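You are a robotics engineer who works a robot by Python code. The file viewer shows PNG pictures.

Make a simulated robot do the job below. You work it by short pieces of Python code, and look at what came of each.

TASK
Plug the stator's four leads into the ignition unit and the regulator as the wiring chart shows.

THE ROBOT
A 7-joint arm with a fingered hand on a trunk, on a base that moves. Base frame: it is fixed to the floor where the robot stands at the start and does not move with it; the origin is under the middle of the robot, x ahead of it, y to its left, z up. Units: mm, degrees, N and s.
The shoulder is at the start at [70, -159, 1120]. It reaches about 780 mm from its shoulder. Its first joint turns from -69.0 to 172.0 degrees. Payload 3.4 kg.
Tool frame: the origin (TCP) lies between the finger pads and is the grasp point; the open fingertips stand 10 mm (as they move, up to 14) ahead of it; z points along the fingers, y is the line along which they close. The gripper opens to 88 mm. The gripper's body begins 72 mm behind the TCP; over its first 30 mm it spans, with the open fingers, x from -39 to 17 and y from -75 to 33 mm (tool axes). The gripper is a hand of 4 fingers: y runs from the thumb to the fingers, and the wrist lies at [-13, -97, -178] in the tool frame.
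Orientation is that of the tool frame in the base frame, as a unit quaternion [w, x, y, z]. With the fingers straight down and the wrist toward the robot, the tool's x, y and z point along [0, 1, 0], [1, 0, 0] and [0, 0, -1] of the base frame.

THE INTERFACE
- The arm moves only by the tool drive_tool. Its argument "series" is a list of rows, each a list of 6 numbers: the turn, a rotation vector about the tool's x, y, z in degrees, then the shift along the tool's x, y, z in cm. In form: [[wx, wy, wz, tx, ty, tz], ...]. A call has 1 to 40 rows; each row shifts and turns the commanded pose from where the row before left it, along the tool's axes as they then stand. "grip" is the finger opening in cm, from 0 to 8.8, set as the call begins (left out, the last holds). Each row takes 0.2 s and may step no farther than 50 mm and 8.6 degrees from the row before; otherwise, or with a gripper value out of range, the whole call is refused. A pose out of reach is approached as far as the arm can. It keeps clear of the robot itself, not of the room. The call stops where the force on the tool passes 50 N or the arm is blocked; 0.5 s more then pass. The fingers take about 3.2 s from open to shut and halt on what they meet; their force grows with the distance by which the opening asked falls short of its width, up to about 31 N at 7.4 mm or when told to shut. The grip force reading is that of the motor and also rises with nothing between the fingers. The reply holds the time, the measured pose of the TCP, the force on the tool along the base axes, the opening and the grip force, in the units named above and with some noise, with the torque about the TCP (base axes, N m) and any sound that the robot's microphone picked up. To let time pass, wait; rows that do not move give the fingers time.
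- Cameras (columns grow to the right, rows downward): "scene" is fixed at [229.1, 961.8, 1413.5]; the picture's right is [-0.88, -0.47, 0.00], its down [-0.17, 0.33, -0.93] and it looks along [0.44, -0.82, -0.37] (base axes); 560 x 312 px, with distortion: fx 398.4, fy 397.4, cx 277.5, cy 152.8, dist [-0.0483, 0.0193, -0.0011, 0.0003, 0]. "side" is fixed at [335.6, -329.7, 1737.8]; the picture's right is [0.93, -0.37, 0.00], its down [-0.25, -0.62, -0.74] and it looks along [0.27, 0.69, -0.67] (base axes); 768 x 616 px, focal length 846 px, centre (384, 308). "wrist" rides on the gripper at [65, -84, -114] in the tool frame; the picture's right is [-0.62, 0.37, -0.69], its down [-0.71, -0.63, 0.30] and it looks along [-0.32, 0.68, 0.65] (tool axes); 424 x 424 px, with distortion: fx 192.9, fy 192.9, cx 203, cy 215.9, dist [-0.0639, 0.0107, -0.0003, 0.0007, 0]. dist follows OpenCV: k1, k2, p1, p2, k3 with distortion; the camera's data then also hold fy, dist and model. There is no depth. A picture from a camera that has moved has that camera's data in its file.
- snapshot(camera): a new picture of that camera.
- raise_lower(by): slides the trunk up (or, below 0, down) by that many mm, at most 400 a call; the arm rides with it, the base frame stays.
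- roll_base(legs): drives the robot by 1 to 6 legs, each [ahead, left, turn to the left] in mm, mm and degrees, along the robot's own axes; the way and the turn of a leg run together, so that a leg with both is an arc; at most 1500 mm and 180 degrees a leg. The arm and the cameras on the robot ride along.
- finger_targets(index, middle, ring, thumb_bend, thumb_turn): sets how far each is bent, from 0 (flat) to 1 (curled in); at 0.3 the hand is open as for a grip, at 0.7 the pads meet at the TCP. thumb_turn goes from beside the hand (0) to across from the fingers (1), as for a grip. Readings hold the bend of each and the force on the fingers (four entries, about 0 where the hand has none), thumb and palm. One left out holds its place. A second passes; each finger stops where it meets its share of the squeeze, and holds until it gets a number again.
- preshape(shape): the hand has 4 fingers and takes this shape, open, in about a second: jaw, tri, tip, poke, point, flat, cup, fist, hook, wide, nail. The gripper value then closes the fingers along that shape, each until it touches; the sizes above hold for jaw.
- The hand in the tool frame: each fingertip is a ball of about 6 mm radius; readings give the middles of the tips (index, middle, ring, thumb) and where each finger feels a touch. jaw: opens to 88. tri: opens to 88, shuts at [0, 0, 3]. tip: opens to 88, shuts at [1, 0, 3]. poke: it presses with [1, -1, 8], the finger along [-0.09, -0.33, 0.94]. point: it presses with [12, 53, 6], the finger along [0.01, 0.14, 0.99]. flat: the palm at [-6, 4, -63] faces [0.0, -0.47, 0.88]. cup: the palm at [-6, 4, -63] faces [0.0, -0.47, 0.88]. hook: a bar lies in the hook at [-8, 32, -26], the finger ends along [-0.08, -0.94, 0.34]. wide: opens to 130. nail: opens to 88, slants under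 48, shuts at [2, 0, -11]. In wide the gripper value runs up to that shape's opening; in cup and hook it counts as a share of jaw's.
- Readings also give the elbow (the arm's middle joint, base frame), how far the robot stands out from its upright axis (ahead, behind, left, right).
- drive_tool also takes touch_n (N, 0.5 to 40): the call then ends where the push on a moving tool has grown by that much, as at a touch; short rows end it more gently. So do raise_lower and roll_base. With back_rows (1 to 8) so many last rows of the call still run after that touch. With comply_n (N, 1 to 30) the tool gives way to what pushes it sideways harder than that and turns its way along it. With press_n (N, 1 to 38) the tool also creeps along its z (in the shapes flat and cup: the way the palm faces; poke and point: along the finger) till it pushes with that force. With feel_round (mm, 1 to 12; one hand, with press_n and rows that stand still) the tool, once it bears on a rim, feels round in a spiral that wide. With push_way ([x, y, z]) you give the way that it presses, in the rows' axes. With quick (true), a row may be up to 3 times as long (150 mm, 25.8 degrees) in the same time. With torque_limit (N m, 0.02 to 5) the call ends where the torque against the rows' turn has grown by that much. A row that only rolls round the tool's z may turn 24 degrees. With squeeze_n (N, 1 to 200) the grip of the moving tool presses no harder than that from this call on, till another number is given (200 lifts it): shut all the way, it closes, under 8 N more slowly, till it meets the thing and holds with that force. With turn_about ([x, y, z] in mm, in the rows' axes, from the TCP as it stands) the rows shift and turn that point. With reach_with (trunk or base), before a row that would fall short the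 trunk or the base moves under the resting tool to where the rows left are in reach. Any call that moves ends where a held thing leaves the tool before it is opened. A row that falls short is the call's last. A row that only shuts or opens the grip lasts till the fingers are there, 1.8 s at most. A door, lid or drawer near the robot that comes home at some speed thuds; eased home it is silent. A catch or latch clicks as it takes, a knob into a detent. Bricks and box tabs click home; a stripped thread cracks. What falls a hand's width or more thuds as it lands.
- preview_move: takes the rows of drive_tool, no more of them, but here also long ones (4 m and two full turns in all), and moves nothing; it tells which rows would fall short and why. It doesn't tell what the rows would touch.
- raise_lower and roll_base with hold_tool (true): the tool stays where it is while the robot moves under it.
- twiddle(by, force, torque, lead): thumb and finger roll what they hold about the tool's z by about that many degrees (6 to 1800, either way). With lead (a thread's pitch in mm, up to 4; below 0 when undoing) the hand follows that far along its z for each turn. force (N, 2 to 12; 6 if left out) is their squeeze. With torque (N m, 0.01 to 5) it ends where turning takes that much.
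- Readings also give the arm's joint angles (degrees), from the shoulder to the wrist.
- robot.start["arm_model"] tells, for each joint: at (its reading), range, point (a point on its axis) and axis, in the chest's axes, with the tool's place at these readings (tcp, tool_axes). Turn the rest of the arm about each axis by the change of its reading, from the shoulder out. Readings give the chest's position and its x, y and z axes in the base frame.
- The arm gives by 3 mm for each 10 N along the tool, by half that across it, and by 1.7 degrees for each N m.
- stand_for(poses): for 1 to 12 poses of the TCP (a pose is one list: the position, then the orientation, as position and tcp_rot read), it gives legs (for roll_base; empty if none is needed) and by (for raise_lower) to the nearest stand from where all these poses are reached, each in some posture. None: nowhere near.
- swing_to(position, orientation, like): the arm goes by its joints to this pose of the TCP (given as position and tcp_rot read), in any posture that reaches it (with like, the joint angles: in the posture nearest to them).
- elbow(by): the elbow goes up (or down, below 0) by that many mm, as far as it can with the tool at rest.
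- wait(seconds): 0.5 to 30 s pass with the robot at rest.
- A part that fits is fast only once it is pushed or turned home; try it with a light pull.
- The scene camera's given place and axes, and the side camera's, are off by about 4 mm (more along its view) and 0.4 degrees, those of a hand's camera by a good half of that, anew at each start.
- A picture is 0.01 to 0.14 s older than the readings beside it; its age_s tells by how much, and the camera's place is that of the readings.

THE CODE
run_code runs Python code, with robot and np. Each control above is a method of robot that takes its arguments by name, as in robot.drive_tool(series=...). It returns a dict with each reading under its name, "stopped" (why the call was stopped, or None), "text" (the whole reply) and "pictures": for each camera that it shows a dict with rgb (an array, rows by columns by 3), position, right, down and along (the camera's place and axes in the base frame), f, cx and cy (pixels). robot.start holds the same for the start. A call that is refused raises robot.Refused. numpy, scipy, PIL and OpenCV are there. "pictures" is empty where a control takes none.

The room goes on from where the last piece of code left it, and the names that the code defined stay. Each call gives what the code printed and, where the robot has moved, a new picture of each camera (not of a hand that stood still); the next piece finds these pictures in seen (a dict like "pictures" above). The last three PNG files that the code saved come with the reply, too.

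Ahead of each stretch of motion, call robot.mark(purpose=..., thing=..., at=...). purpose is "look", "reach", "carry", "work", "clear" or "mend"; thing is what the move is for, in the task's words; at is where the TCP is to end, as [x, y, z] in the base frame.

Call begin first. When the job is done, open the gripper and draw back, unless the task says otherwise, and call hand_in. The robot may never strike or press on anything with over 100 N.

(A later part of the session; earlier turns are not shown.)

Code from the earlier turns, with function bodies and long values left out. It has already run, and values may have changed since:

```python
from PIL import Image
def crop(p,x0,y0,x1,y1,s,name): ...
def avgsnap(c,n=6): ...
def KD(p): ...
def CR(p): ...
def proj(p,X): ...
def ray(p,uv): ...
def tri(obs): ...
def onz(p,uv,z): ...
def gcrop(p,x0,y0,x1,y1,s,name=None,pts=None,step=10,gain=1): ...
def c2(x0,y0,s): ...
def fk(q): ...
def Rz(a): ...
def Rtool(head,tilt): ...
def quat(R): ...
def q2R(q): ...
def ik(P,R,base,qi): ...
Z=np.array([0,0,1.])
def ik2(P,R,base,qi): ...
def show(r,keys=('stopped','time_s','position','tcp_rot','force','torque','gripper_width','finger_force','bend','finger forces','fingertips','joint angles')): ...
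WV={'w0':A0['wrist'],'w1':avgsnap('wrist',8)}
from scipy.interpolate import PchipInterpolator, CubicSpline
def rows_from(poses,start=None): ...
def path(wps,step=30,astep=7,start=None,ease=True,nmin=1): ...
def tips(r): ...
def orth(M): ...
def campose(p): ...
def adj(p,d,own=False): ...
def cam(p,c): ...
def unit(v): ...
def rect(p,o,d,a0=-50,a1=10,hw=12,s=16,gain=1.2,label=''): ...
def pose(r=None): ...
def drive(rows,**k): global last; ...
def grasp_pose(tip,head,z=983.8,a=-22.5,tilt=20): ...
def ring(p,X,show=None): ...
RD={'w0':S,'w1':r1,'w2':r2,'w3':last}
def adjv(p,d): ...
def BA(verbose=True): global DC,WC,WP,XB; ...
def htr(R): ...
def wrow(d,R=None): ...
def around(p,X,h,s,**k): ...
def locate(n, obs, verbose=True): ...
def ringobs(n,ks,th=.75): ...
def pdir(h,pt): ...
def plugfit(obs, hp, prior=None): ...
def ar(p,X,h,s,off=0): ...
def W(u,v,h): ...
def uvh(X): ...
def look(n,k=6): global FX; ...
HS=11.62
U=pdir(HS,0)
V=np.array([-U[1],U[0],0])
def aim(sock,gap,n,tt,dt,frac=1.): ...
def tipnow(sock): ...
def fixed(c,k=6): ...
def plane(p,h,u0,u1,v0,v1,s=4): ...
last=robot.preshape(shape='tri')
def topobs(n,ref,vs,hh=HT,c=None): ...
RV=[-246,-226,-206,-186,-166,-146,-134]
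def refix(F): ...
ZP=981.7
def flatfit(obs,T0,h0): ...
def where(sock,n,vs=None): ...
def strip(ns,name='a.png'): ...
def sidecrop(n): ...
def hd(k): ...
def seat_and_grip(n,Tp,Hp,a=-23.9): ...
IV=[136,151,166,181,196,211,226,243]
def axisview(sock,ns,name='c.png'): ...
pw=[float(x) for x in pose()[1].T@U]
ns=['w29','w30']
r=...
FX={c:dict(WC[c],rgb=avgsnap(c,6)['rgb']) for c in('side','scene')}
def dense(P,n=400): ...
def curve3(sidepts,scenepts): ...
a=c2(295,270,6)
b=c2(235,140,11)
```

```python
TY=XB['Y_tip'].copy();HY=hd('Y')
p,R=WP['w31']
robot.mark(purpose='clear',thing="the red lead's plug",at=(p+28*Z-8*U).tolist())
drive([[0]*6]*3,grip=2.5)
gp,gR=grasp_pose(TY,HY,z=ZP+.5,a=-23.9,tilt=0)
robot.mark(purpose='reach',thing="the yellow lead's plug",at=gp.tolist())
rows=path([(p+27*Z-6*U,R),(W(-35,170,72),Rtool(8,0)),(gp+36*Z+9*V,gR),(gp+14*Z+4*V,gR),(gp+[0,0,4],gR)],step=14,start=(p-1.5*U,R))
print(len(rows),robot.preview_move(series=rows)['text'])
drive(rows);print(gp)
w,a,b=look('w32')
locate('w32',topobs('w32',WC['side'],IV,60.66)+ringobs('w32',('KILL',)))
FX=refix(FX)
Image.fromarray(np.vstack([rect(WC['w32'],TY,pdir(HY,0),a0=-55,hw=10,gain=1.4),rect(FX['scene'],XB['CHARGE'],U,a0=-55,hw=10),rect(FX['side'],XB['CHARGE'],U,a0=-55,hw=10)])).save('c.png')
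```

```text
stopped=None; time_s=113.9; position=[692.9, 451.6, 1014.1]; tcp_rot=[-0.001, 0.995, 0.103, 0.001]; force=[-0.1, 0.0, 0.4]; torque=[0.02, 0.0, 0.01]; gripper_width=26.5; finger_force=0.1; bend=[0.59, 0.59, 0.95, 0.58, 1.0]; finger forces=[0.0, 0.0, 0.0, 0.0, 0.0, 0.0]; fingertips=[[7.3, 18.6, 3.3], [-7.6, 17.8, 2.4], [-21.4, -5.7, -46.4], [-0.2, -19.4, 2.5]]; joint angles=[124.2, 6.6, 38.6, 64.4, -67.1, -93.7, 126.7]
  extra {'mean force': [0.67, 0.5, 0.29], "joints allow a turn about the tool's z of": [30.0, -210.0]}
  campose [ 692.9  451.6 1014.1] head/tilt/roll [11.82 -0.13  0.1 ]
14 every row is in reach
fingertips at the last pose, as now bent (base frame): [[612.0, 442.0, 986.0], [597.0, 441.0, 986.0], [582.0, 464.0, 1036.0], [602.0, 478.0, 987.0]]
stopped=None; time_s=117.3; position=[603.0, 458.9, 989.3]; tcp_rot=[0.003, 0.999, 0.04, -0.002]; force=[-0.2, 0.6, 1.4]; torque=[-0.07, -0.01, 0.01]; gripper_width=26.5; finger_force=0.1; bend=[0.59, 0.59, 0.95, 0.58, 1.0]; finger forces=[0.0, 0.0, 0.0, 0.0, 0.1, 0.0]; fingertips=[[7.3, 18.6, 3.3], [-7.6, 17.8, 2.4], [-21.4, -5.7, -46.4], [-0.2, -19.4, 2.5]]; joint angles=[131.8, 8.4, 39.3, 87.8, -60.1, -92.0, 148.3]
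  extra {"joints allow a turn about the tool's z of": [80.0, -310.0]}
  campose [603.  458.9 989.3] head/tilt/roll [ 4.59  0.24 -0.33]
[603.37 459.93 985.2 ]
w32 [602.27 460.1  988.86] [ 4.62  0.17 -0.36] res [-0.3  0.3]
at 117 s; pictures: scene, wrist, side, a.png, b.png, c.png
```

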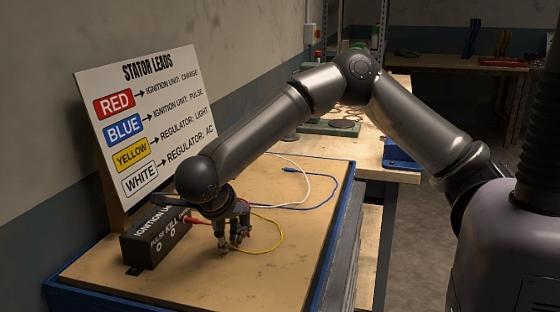

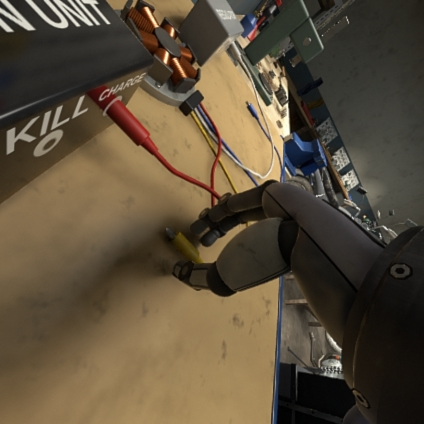

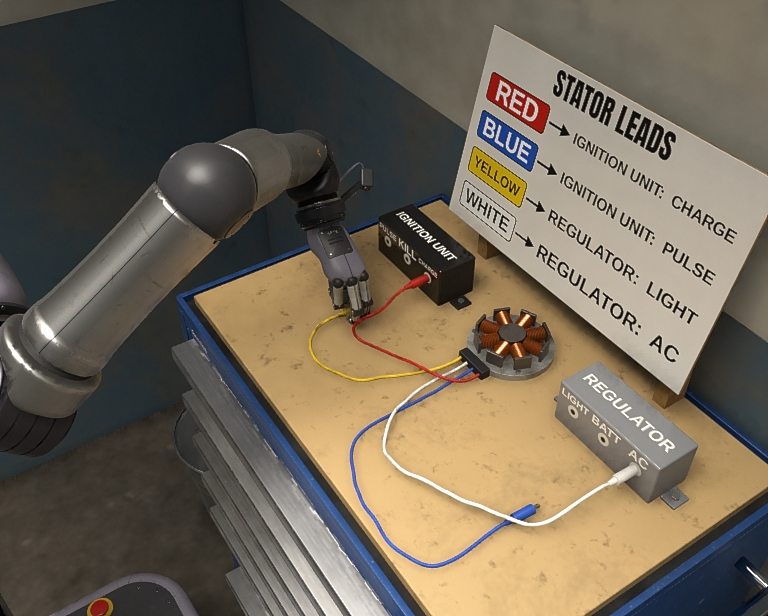

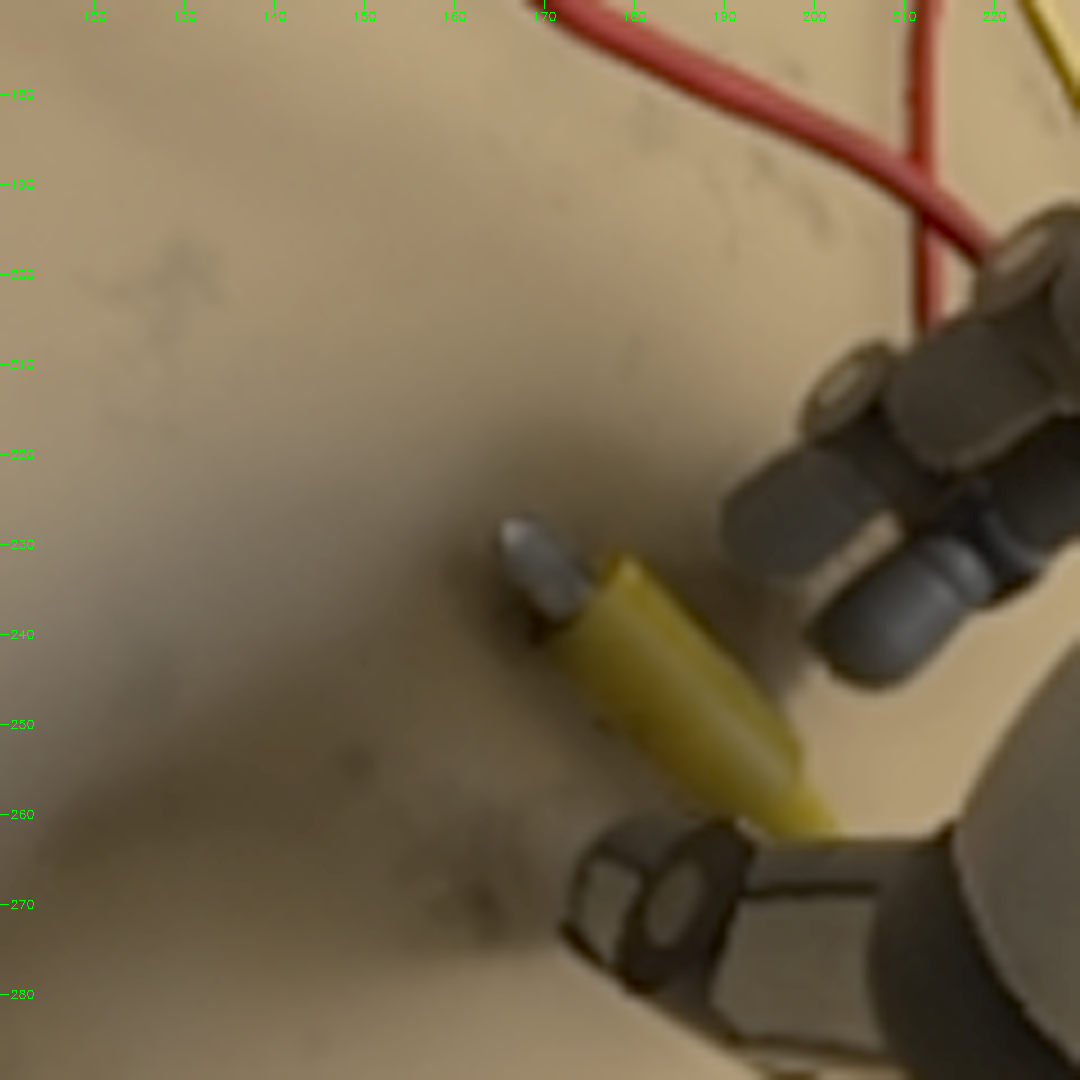

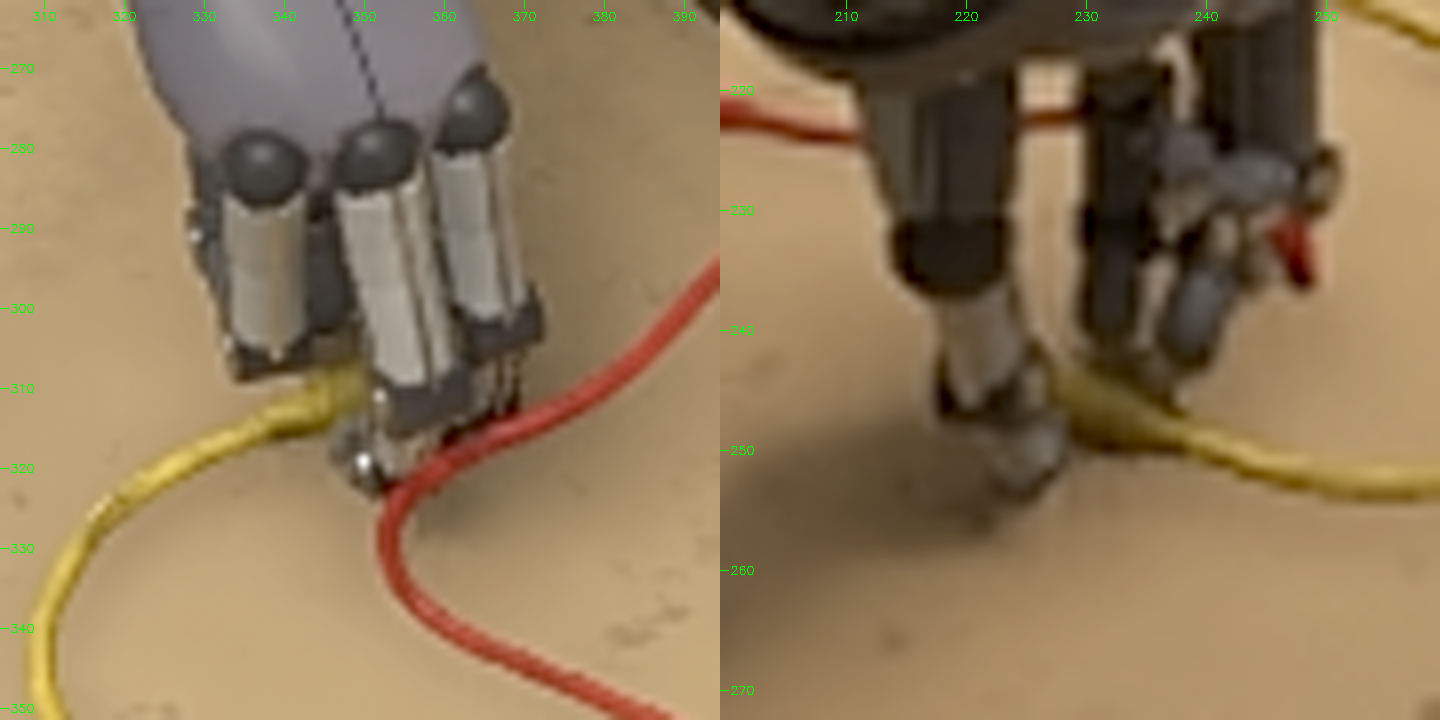

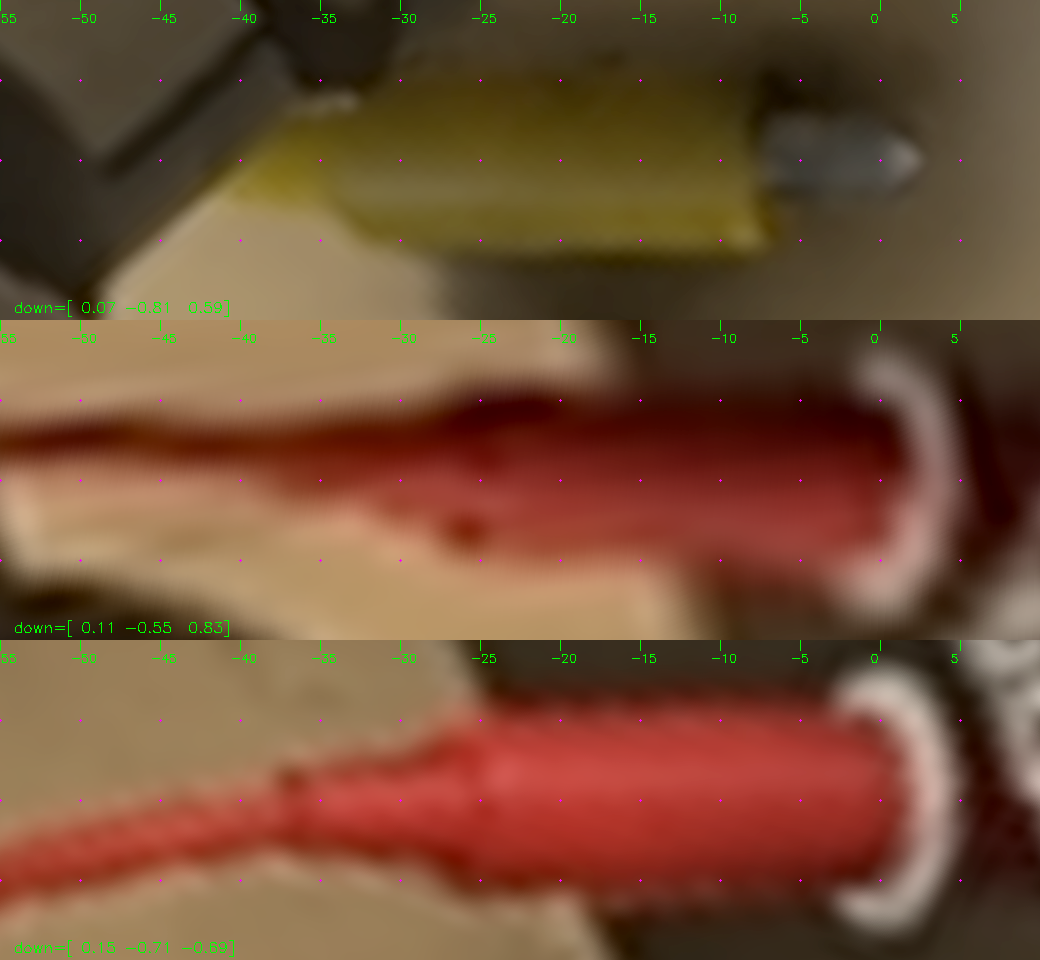

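```python
seat_and_grip('w32',TY+np.array([-.2,.1,0]),HY)
WV['w33']=avgsnap('wrist',4);RD['w33']=last;locate('w33',ringobs('w33',('KILL',)))
ff=last['finger forces'];tc=last.get('touch')
good=min(ff[0],ff[1])>3 and ff[4]>8 and all(tc[i] and tc[i][2]<6 for i in(0,1,3));print('good',good)
if good:
    p,R=WP['w33'];Rg=Rtool(HS+1,0.5);end=XB['LIGHT']-17*U-Rg@np.array([24,0,3.3])
    robot.mark(purpose='carry',thing="the yellow lead's plug, to the regulator's LIGHT socket",at=end.tolist())
    lift=[wrow([0,0,4],R),wrow(8*Z+1*V,R)]
    rows=lift+path([(W(-74,166,62),R),(W(-74,110,112),Rtool(8,0)),(W(-62,10,134),Rg),(W(-42,-82,108),Rg),(W(-20,-134,56),Rg),(end,Rg)],step=22,start=(p+11*Z+V,R))
    print(len(rows),robot.preview_move(series=rows)['text'])
    drive(rows);print(end)
w,a,b=look('w34')
locate('w34',topobs('w34',WC['side'],RV,60.66))
strip(['w33','w34'],'c.png')
```

```text
shift [ 0.9  -0.07  0.  ] -2.4636276774943324
stopped=None; time_s=118.3; position=[604.8, 459.1, 987.2]; tcp_rot=[0.003, 0.999, 0.04, -0.002]; force=[-0.1, 0.0, 0.5]; torque=[-0.04, -0.01, 0.0]; gripper_width=25.9; finger_force=0.1; bend=[0.59, 0.58, 0.95, 0.58, 1.0]; finger forces=[0.1, 0.0, 0.1, 0.1, 0.0, 0.0]; fingertips=[[7.3, 18.6, 3.3], [-6.8, 19.2, 4.0], [-21.4, -5.7, -46.4], [-0.2, -19.4, 2.5]]; joint angles=[131.6, 8.4, 39.1, 87.6, -60.3, -91.7, 148.2]
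  extra {"joints allow a turn about the tool's z of": [80.0, -310.0]}
  campose [604.8 459.1 987.2] head/tilt/roll [ 4.59  0.24 -0.33]
stopped=None; time_s=119.5; position=[604.5, 460.1, 985.1]; tcp_rot=[0.002, 0.999, 0.04, -0.002]; force=[0.4, 0.0, 4.5]; torque=[0.05, -0.01, 0.01]; gripper_width=26.9; finger_force=0.0; bend=[0.59, 0.58, 0.95, 0.58, 1.0]; finger forces=[0.0, 0.6, 0.0, 0.0, 3.0, 0.0]; fingertips=[[7.3, 18.6, 3.3], [-7.7, 19.1, 2.9], [-21.4, -5.7, -46.4], [0.8, -20.1, 1.5]]; joint angles=[131.4, 8.3, 39.0, 87.7, -60.3, -91.4, 148.4]
  extra {'mean force': [0.38, 0.45, 1.88], 'touch': [None, [-11.1, 17.9, 10.0], None, [4.5, -22.1, 9.7]], "joints allow a turn about the tool's z of": [80.0, -310.0]}
  campose [604.5 460.1 985.1] head/tilt/roll [ 4.59  0.24 -0.22]
stopped=None; time_s=121.7; position=[604.8, 458.8, 985.1]; tcp_rot=[0.002, 0.999, 0.04, -0.002]; force=[0.6, 0.9, 2.3]; torque=[0.06, 0.0, 0.01]; gripper_width=1.6; finger_force=12.3; bend=[0.69, 0.7, 0.99, 0.67, 1.0]; finger forces=[5.6, 6.6, 0.1, 0.1, 13.8, 0.0]; fingertips=[[7.0, 6.8, 3.5], [-8.2, 4.8, 3.6], [-20.6, -5.7, -50.9], [-0.7, -12.5, 2.9]]; joint angles=[131.4, 8.2, 38.9, 87.5, -60.2, -91.4, 148.2]
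  extra {'touch': [[7.1, 2.3, 3.9], [-7.8, 1.8, 5.1], None, [0.3, -10.4, 4.4]], "joints allow a turn about the tool's z of": [80.0, -310.0]}
  campose [604.8 458.8 985.1] head/tilt/roll [ 4.59  0.24 -0.22]
w33 [604.61 459.89 984.67] [ 4.62  0.19 -0.29] res [-0.2  0.4]
good True
25 every row is in reach
fingertips at the last pose, as now bent (base frame): [[736.0, 163.0, 1008.0], [721.0, 161.0, 1008.0], [706.0, 169.0, 1063.0], [725.0, 180.0, 1009.0]]
stopped=None; time_s=127.2; position=[727.3, 166.6, 1010.6]; tcp_rot=[-0.003, 0.994, 0.109, 0.006]; force=[1.0, -0.1, 0.5]; torque=[0.0, 0.01, -0.04]; gripper_width=2.7; finger_force=12.4; bend=[0.7, 0.7, 1.0, 0.67, 1.0]; finger forces=[4.9, 8.4, 0.1, 0.0, 13.6, 0.0]; fingertips=[[6.1, 7.4, 2.8], [-8.2, 4.8, 3.6], [-20.4, -3.7, -55.3], [-0.5, -11.9, 2.9]]; joint angles=[134.0, 39.7, 23.7, 72.0, -84.1, -79.3, 105.3]
  extra {'touch': [[6.7, 3.5, 4.7], [-7.1, 2.2, 4.7], None, [-0.6, -9.2, 3.6]], "joints allow a turn about the tool's z of": [40.0, -150.0]}
  campose [ 727.3  166.6 1010.6] head/tilt/roll [12.51 -0.72  0.27]
[ 729.    168.39 1012.76]
w34 [ 725.97  165.76 1010.5 ] [12.4  -0.77  0.19] res [ 0.3  0.1  0.2  0.2  0.3  0.1  0.2  0.2  0.4  0.   0.2  0.1 -0.2  0.4]
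at 127 s; pictures: scene, wrist, side, a.png, b.png, c.png
```

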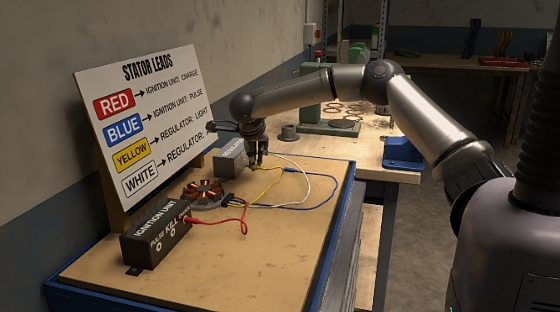

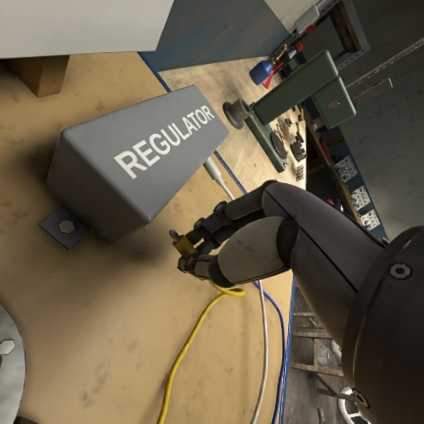

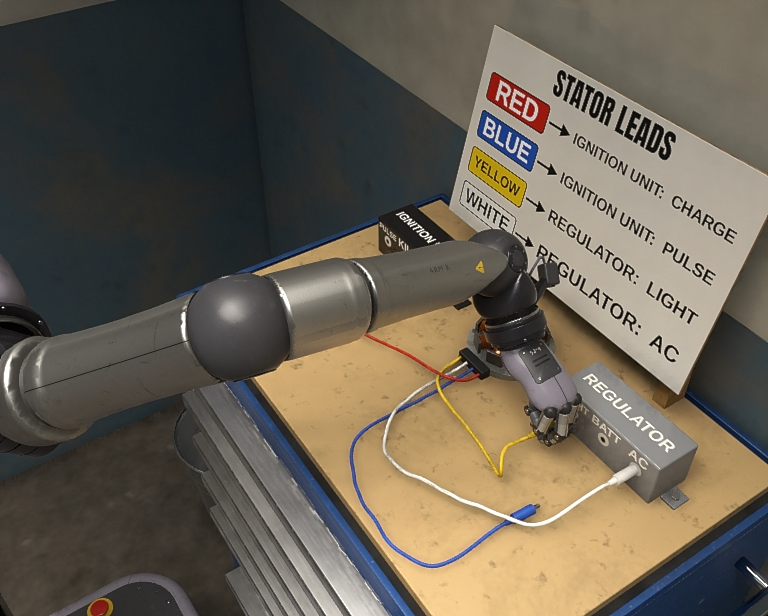

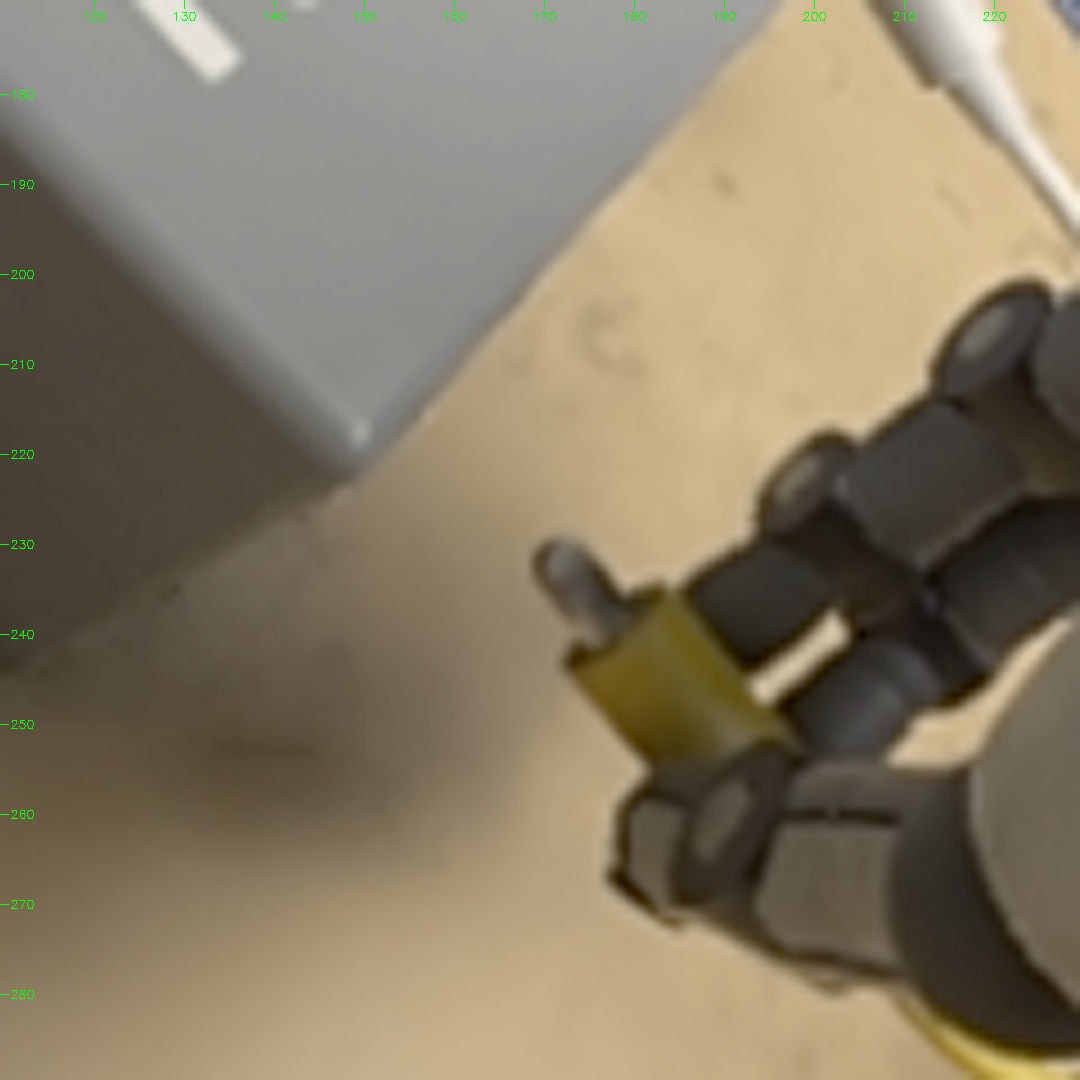

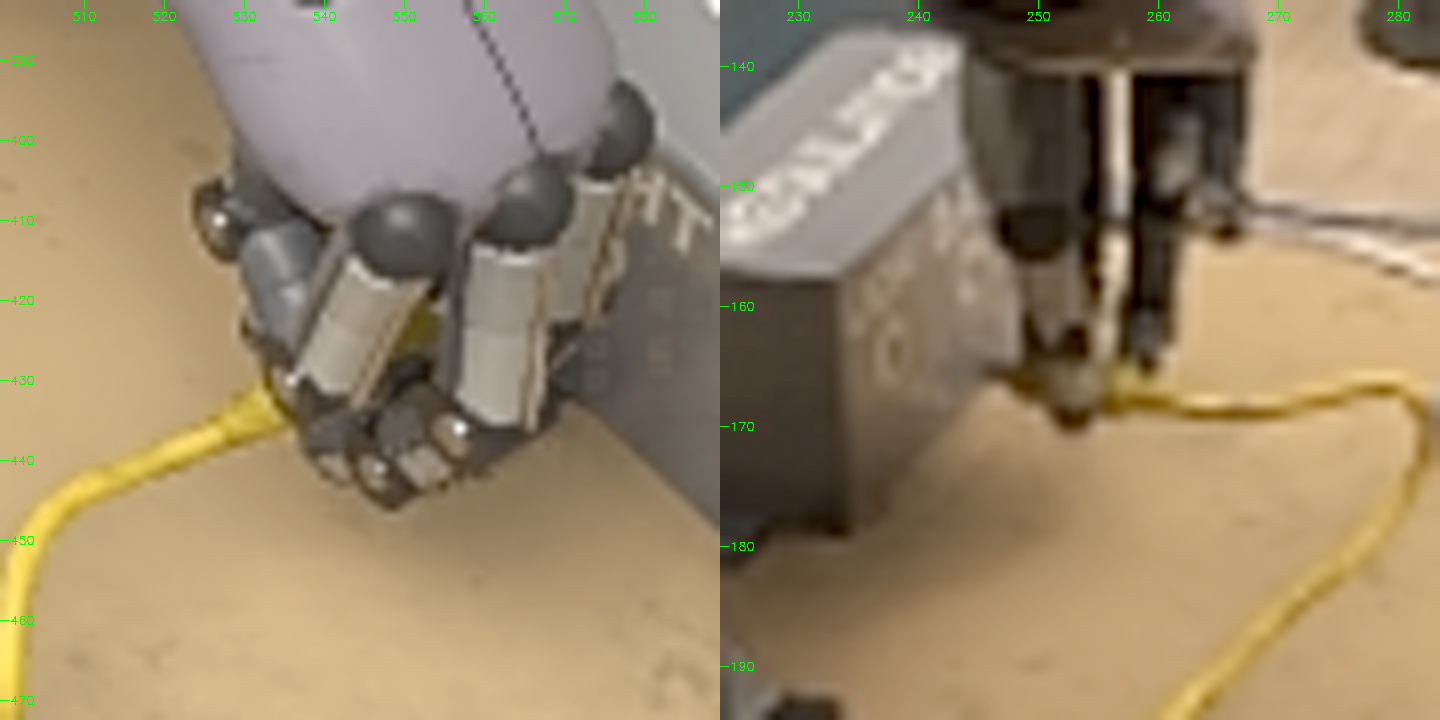

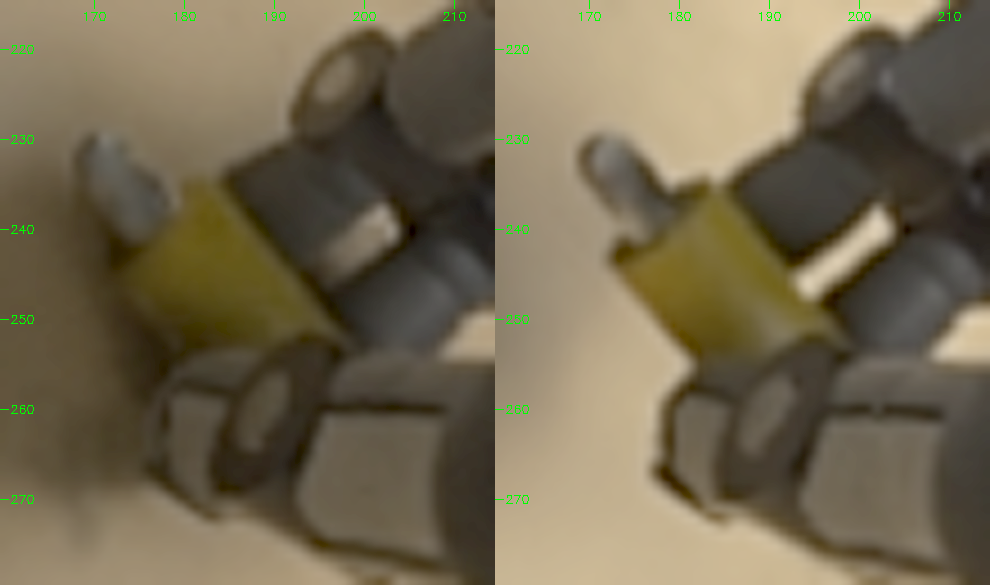

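```python
FX=refix(FX)
T,d,tt,dt=plugfit([(WC['w34'],0,w(562,567),.3,.5),(WC['w34'],-6.7,w(615,625),.3,.5),(WC['w34'],-15,w(682,706),.3,10),(FX['side'],-43,a(222,422),.3,1),(FX['scene'],0,b(996,375),.5,.8),(FX['scene'],-43,b(1170,403),.4,2)],WP['w34'],prior=([0,-3.3,4.0],.5))
print('tip',uvh(T),'socket',uvh(XB['LIGHT']))
Image.fromarray(np.vstack([rect(p,T,d,a0=-55,a1=30,s=14,hw=10,gain=1.3) for p in(WC['w34'],FX['side'],FX['scene'])])).save('a.png')
```

```text
tip [ 747.21  170.83 1005.99] head,pitch [ 5.16 -1.94] sd [0.3  0.62 0.81 1.04 1.49] 
 in tool: tip [21.77 -0.39  4.8 ] dir [0.991, 0.126, 0.047] axis at pinch [ 2.32 -2.86  3.88] a -19.6 res [-0.7 -0.1  0.6  0.3  0.4  0.1 -0.2 -0.8  0.1  0.  -0.9 -0.2 -0.   0.3 -0.5 -0.2 -0.1]
tip [  10.47 -143.72   28.99] socket [  33.17 -142.03   32.67]
at 127 s; pictures: a.png
```

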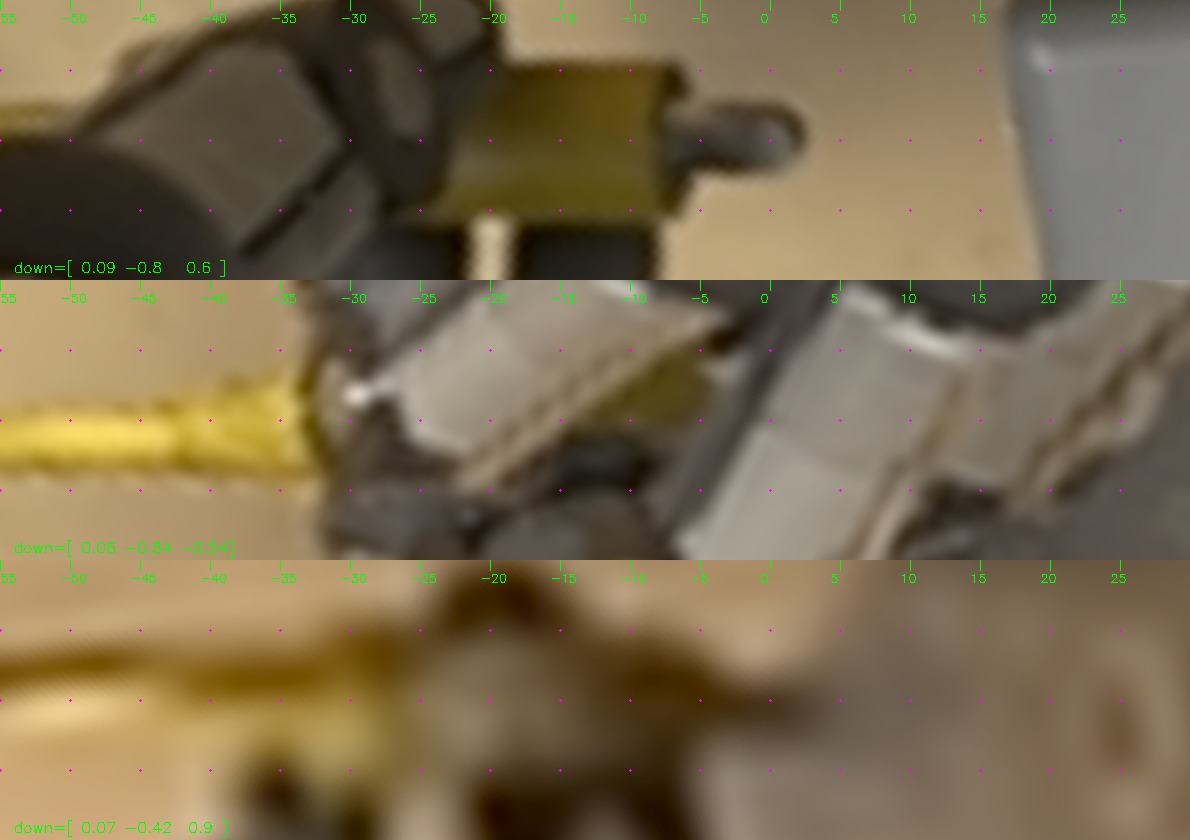

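```python
tt=np.array([21.9,-.65,4.45])
R2=Rtool(HS+3.5,4.0);p2=XB['LIGHT']-4.0*U-R2@tt
robot.mark(purpose='work',thing="the yellow lead's plug, into the regulator's LIGHT socket",at=(p2+11*U).tolist())
drive(path([(p2,R2)],step=5.5,start=WP['w34']))
w,a,b=look('w35');e=where('LIGHT','w35')
axisview('LIGHT',['w34','w35'])
```

```text
stopped=None; time_s=128.7; position=[745.4, 171.2, 1014.3]; tcp_rot=[-0.002, 0.991, 0.131, 0.034]; force=[-1.5, -0.4, -0.2]; torque=[-0.01, 0.0, 0.0]; gripper_width=2.4; finger_force=12.0; bend=[0.7, 0.7, 1.0, 0.67, 1.0]; finger forces=[4.0, 9.9, 0.0, 0.0, 14.1, 0.0]; fingertips=[[6.6, 5.4, 3.3], [-5.7, 5.2, 4.2], [-20.4, -3.7, -55.3], [-0.6, -12.7, 3.0]]; joint angles=[132.9, 38.8, 24.3, 70.2, -84.9, -75.5, 104.6]
  extra {'touch': [[8.1, 1.7, 4.7], [-6.1, 1.6, 4.1], None, [-0.6, -8.8, 3.6]], "joints allow a turn about the tool's z of": [40.0, -140.0]}
  campose [ 745.4  171.2 1014.3] head/tilt/roll [15.07 -3.89 -0.28]
  by picture: pin depth -0.6 (9 = home), off v 1.0 h 0.7; force uvh [-1.55 -0.09 -0.2 ] [15.12 -3.96 -0.27]
at 129 s; pictures: scene, wrist, side, a.png, b.png, c.png
```

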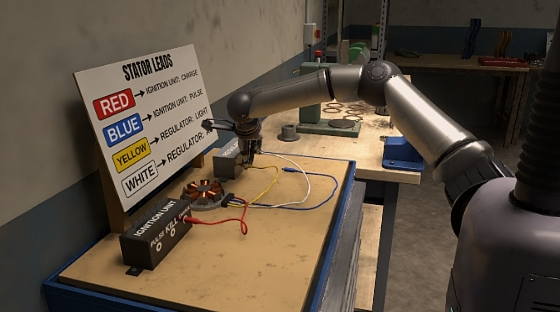

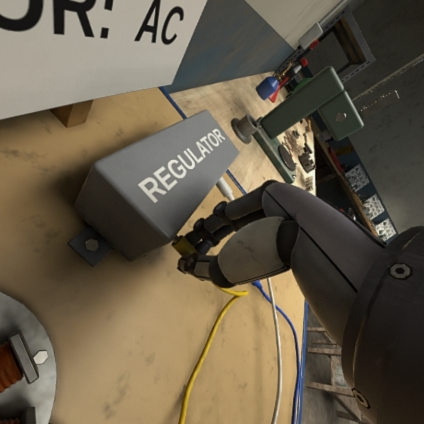

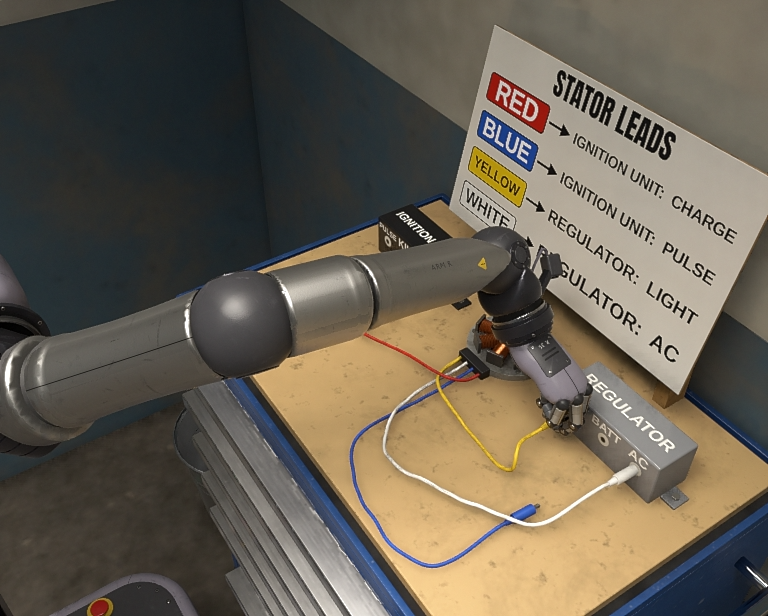

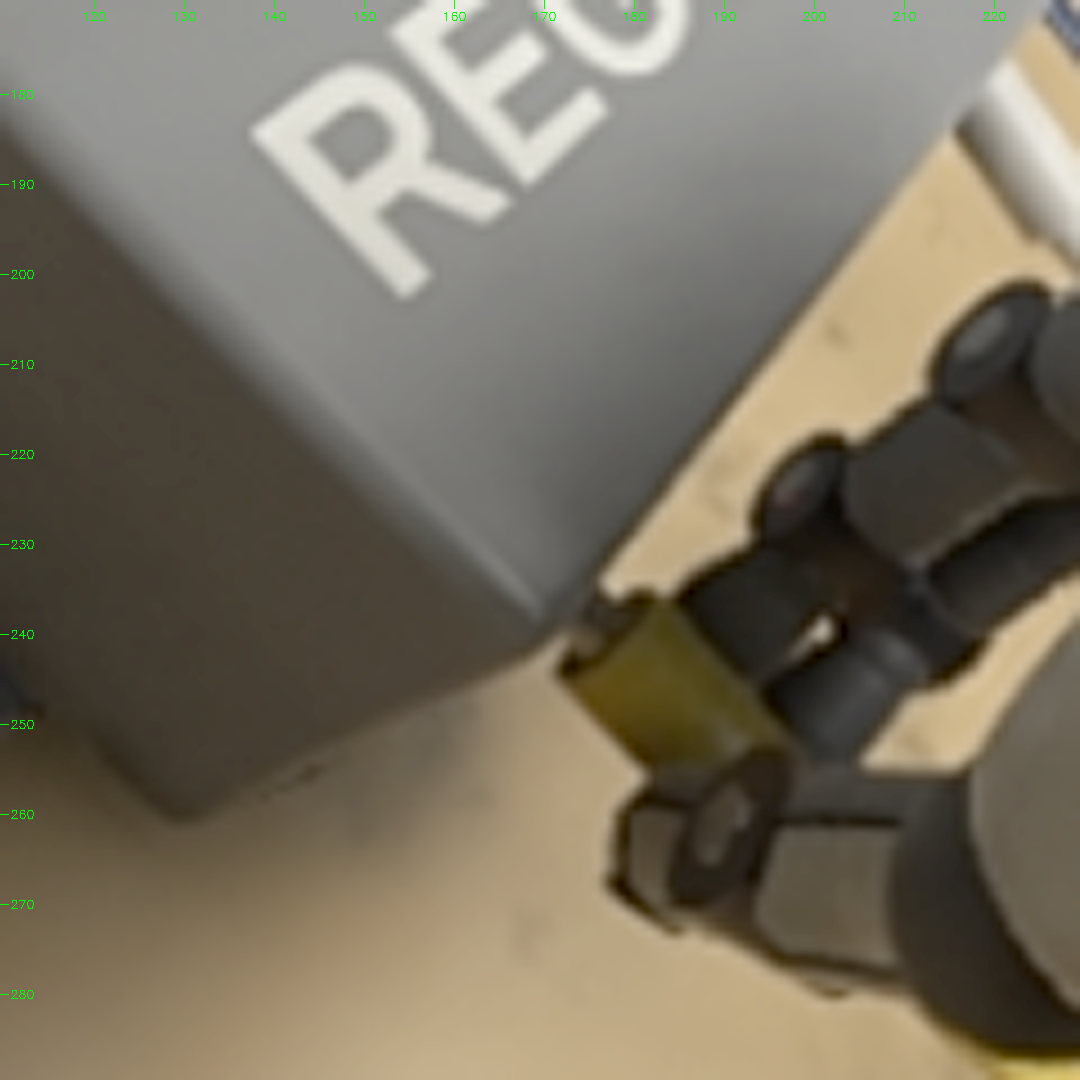

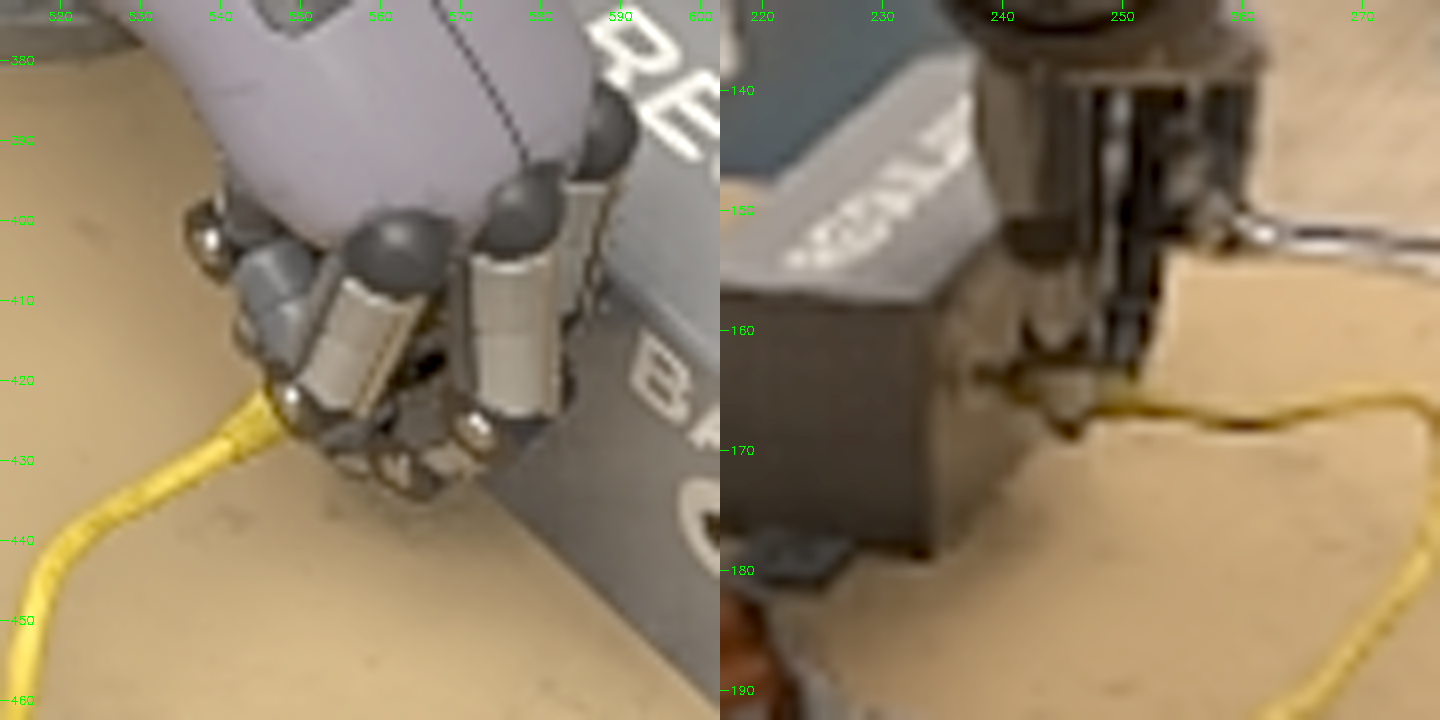

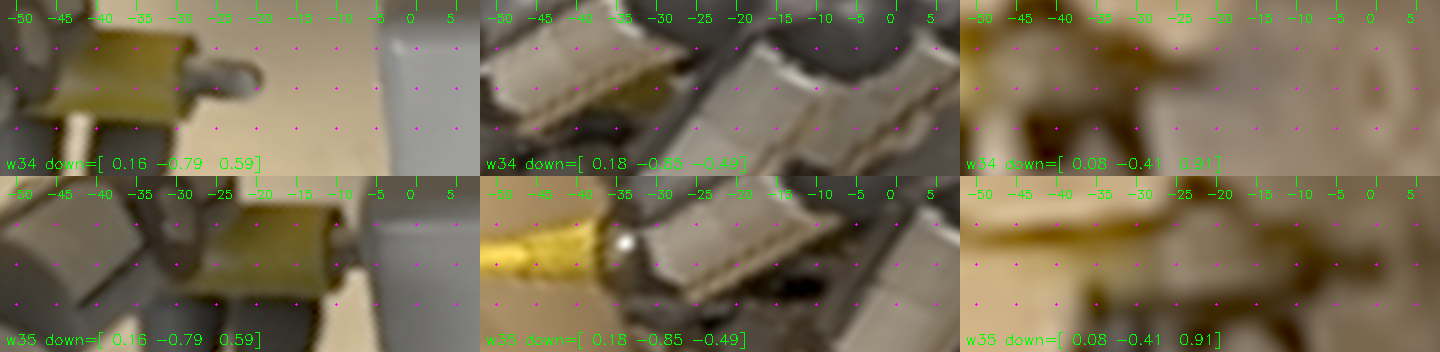

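```python
FX=refix(FX)
T,d,tt2,dt=plugfit([(WC['w35'],-6.7,w(604,630),.3,.5),(WC['w35'],-15,w(676,708),.3,10),(FX['side'],-43,a(228,440),.3,1),(FX['scene'],0,b(985,374),.5,1.5),(FX['scene'],-43,b(1170,404),.4,2)],WP['w35'],prior=([0,-3.6,4.0],.5))
print('tip',uvh(T),'socket',uvh(XB['LIGHT']))
Image.fromarray(np.vstack([rect(p,T,d,a0=-55,a1=15,s=16,hw=10,gain=1.3) for p in(WC['w35'],FX['side'],FX['scene'])])).save('a.png')
strip(['w33','w34','w35'],'b.png')
```

```text
tip [ 766.15  179.02 1010.58] head,pitch [11.79  2.52] sd [0.38 0.66 0.89 1.11 1.71] 
 in tool: tip [22.45 -2.14  4.25] dir [0.998, 0.058, 0.025] axis at pinch [ 2.17 -3.31  3.74] a -20.3 res [-0.   0.1  0.1  0.2 -0.  -0.3  0.7  0.   0.5 -0.1 -0.   0.3 -0.6 -0.1  0.1]
tip [  30.68 -139.52   33.58] socket [  33.17 -142.03   32.67]
at 129 s; pictures: a.png, b.png
```

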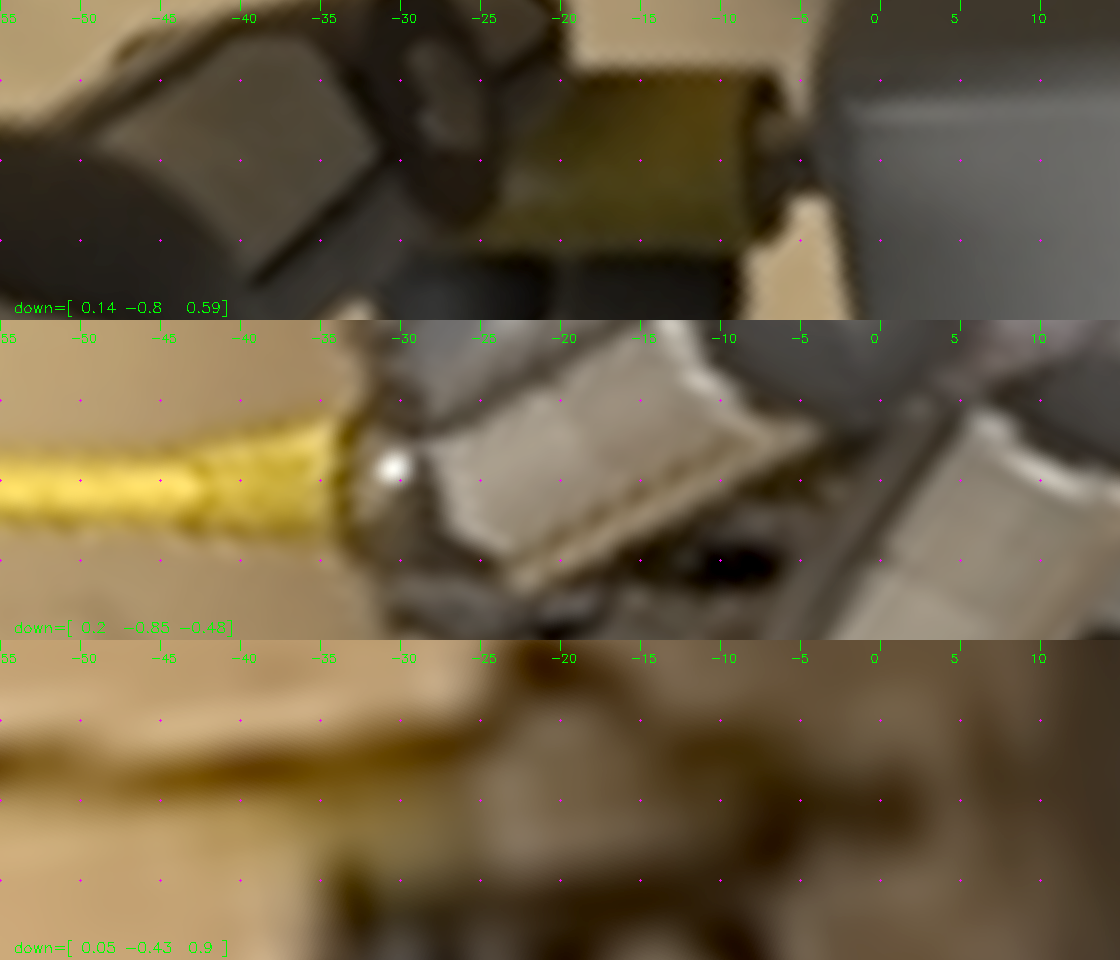

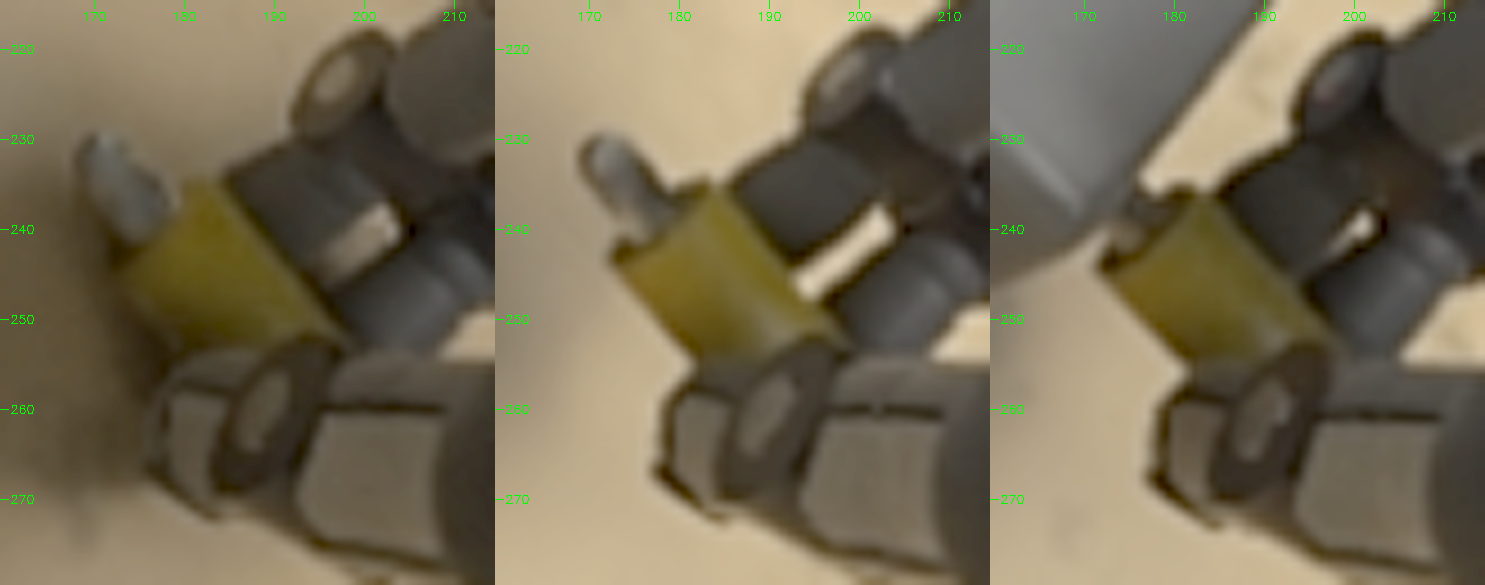

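```python
tt=tt2;pw=[float(x) for x in pose()[1].T@U]
drive([wrow(-.4*U-1.1*V-.35*Z),wrow(-1.1*V-.35*Z),wrow(.4*U)]+[wrow(1.2*U)]*4+[[0]*6]*3)
w,a,b=look('w36',4);e=where('LIGHT','w36')
axisview('LIGHT',['w35','w36']);strip(['w34','w35','w36'],'a.png')
```

```text
stopped=None; time_s=130.9; position=[749.8, 168.4, 1014.5]; tcp_rot=[-0.003, 0.991, 0.13, 0.034]; force=[-5.6, -0.7, -0.7]; torque=[0.0, 0.06, 0.04]; gripper_width=2.4; finger_force=11.9; bend=[0.7, 0.7, 1.0, 0.66, 1.0]; finger forces=[3.4, 9.8, 0.0, 0.0, 13.4, 0.1]; fingertips=[[6.6, 5.4, 3.3], [-5.7, 5.2, 4.2], [-20.4, -3.7, -55.3], [-0.6, -12.7, 3.0]]; joint angles=[131.5, 38.1, 24.6, 67.7, -84.1, -75.3, 103.3]
  extra {'mean force': [-5.34, -1.3, -0.3], 'touch': [[5.5, 1.9, 4.0], [-6.1, 1.8, 4.2], None, [-0.8, -8.6, 3.4]], "joints allow a turn about the tool's z of": [40.0, -140.0]}
  campose [ 749.8  168.4 1014.5] head/tilt/roll [14.95 -3.91 -0.17]
  by picture: pin depth 3.6 (9 = home), off v -0.8 h 0.9; force uvh [-5.49 -0.2  -0.3 ] [15.03 -3.84 -0.21]
at 131 s; pictures: scene, wrist, side, b.png, c.png, a.png
```

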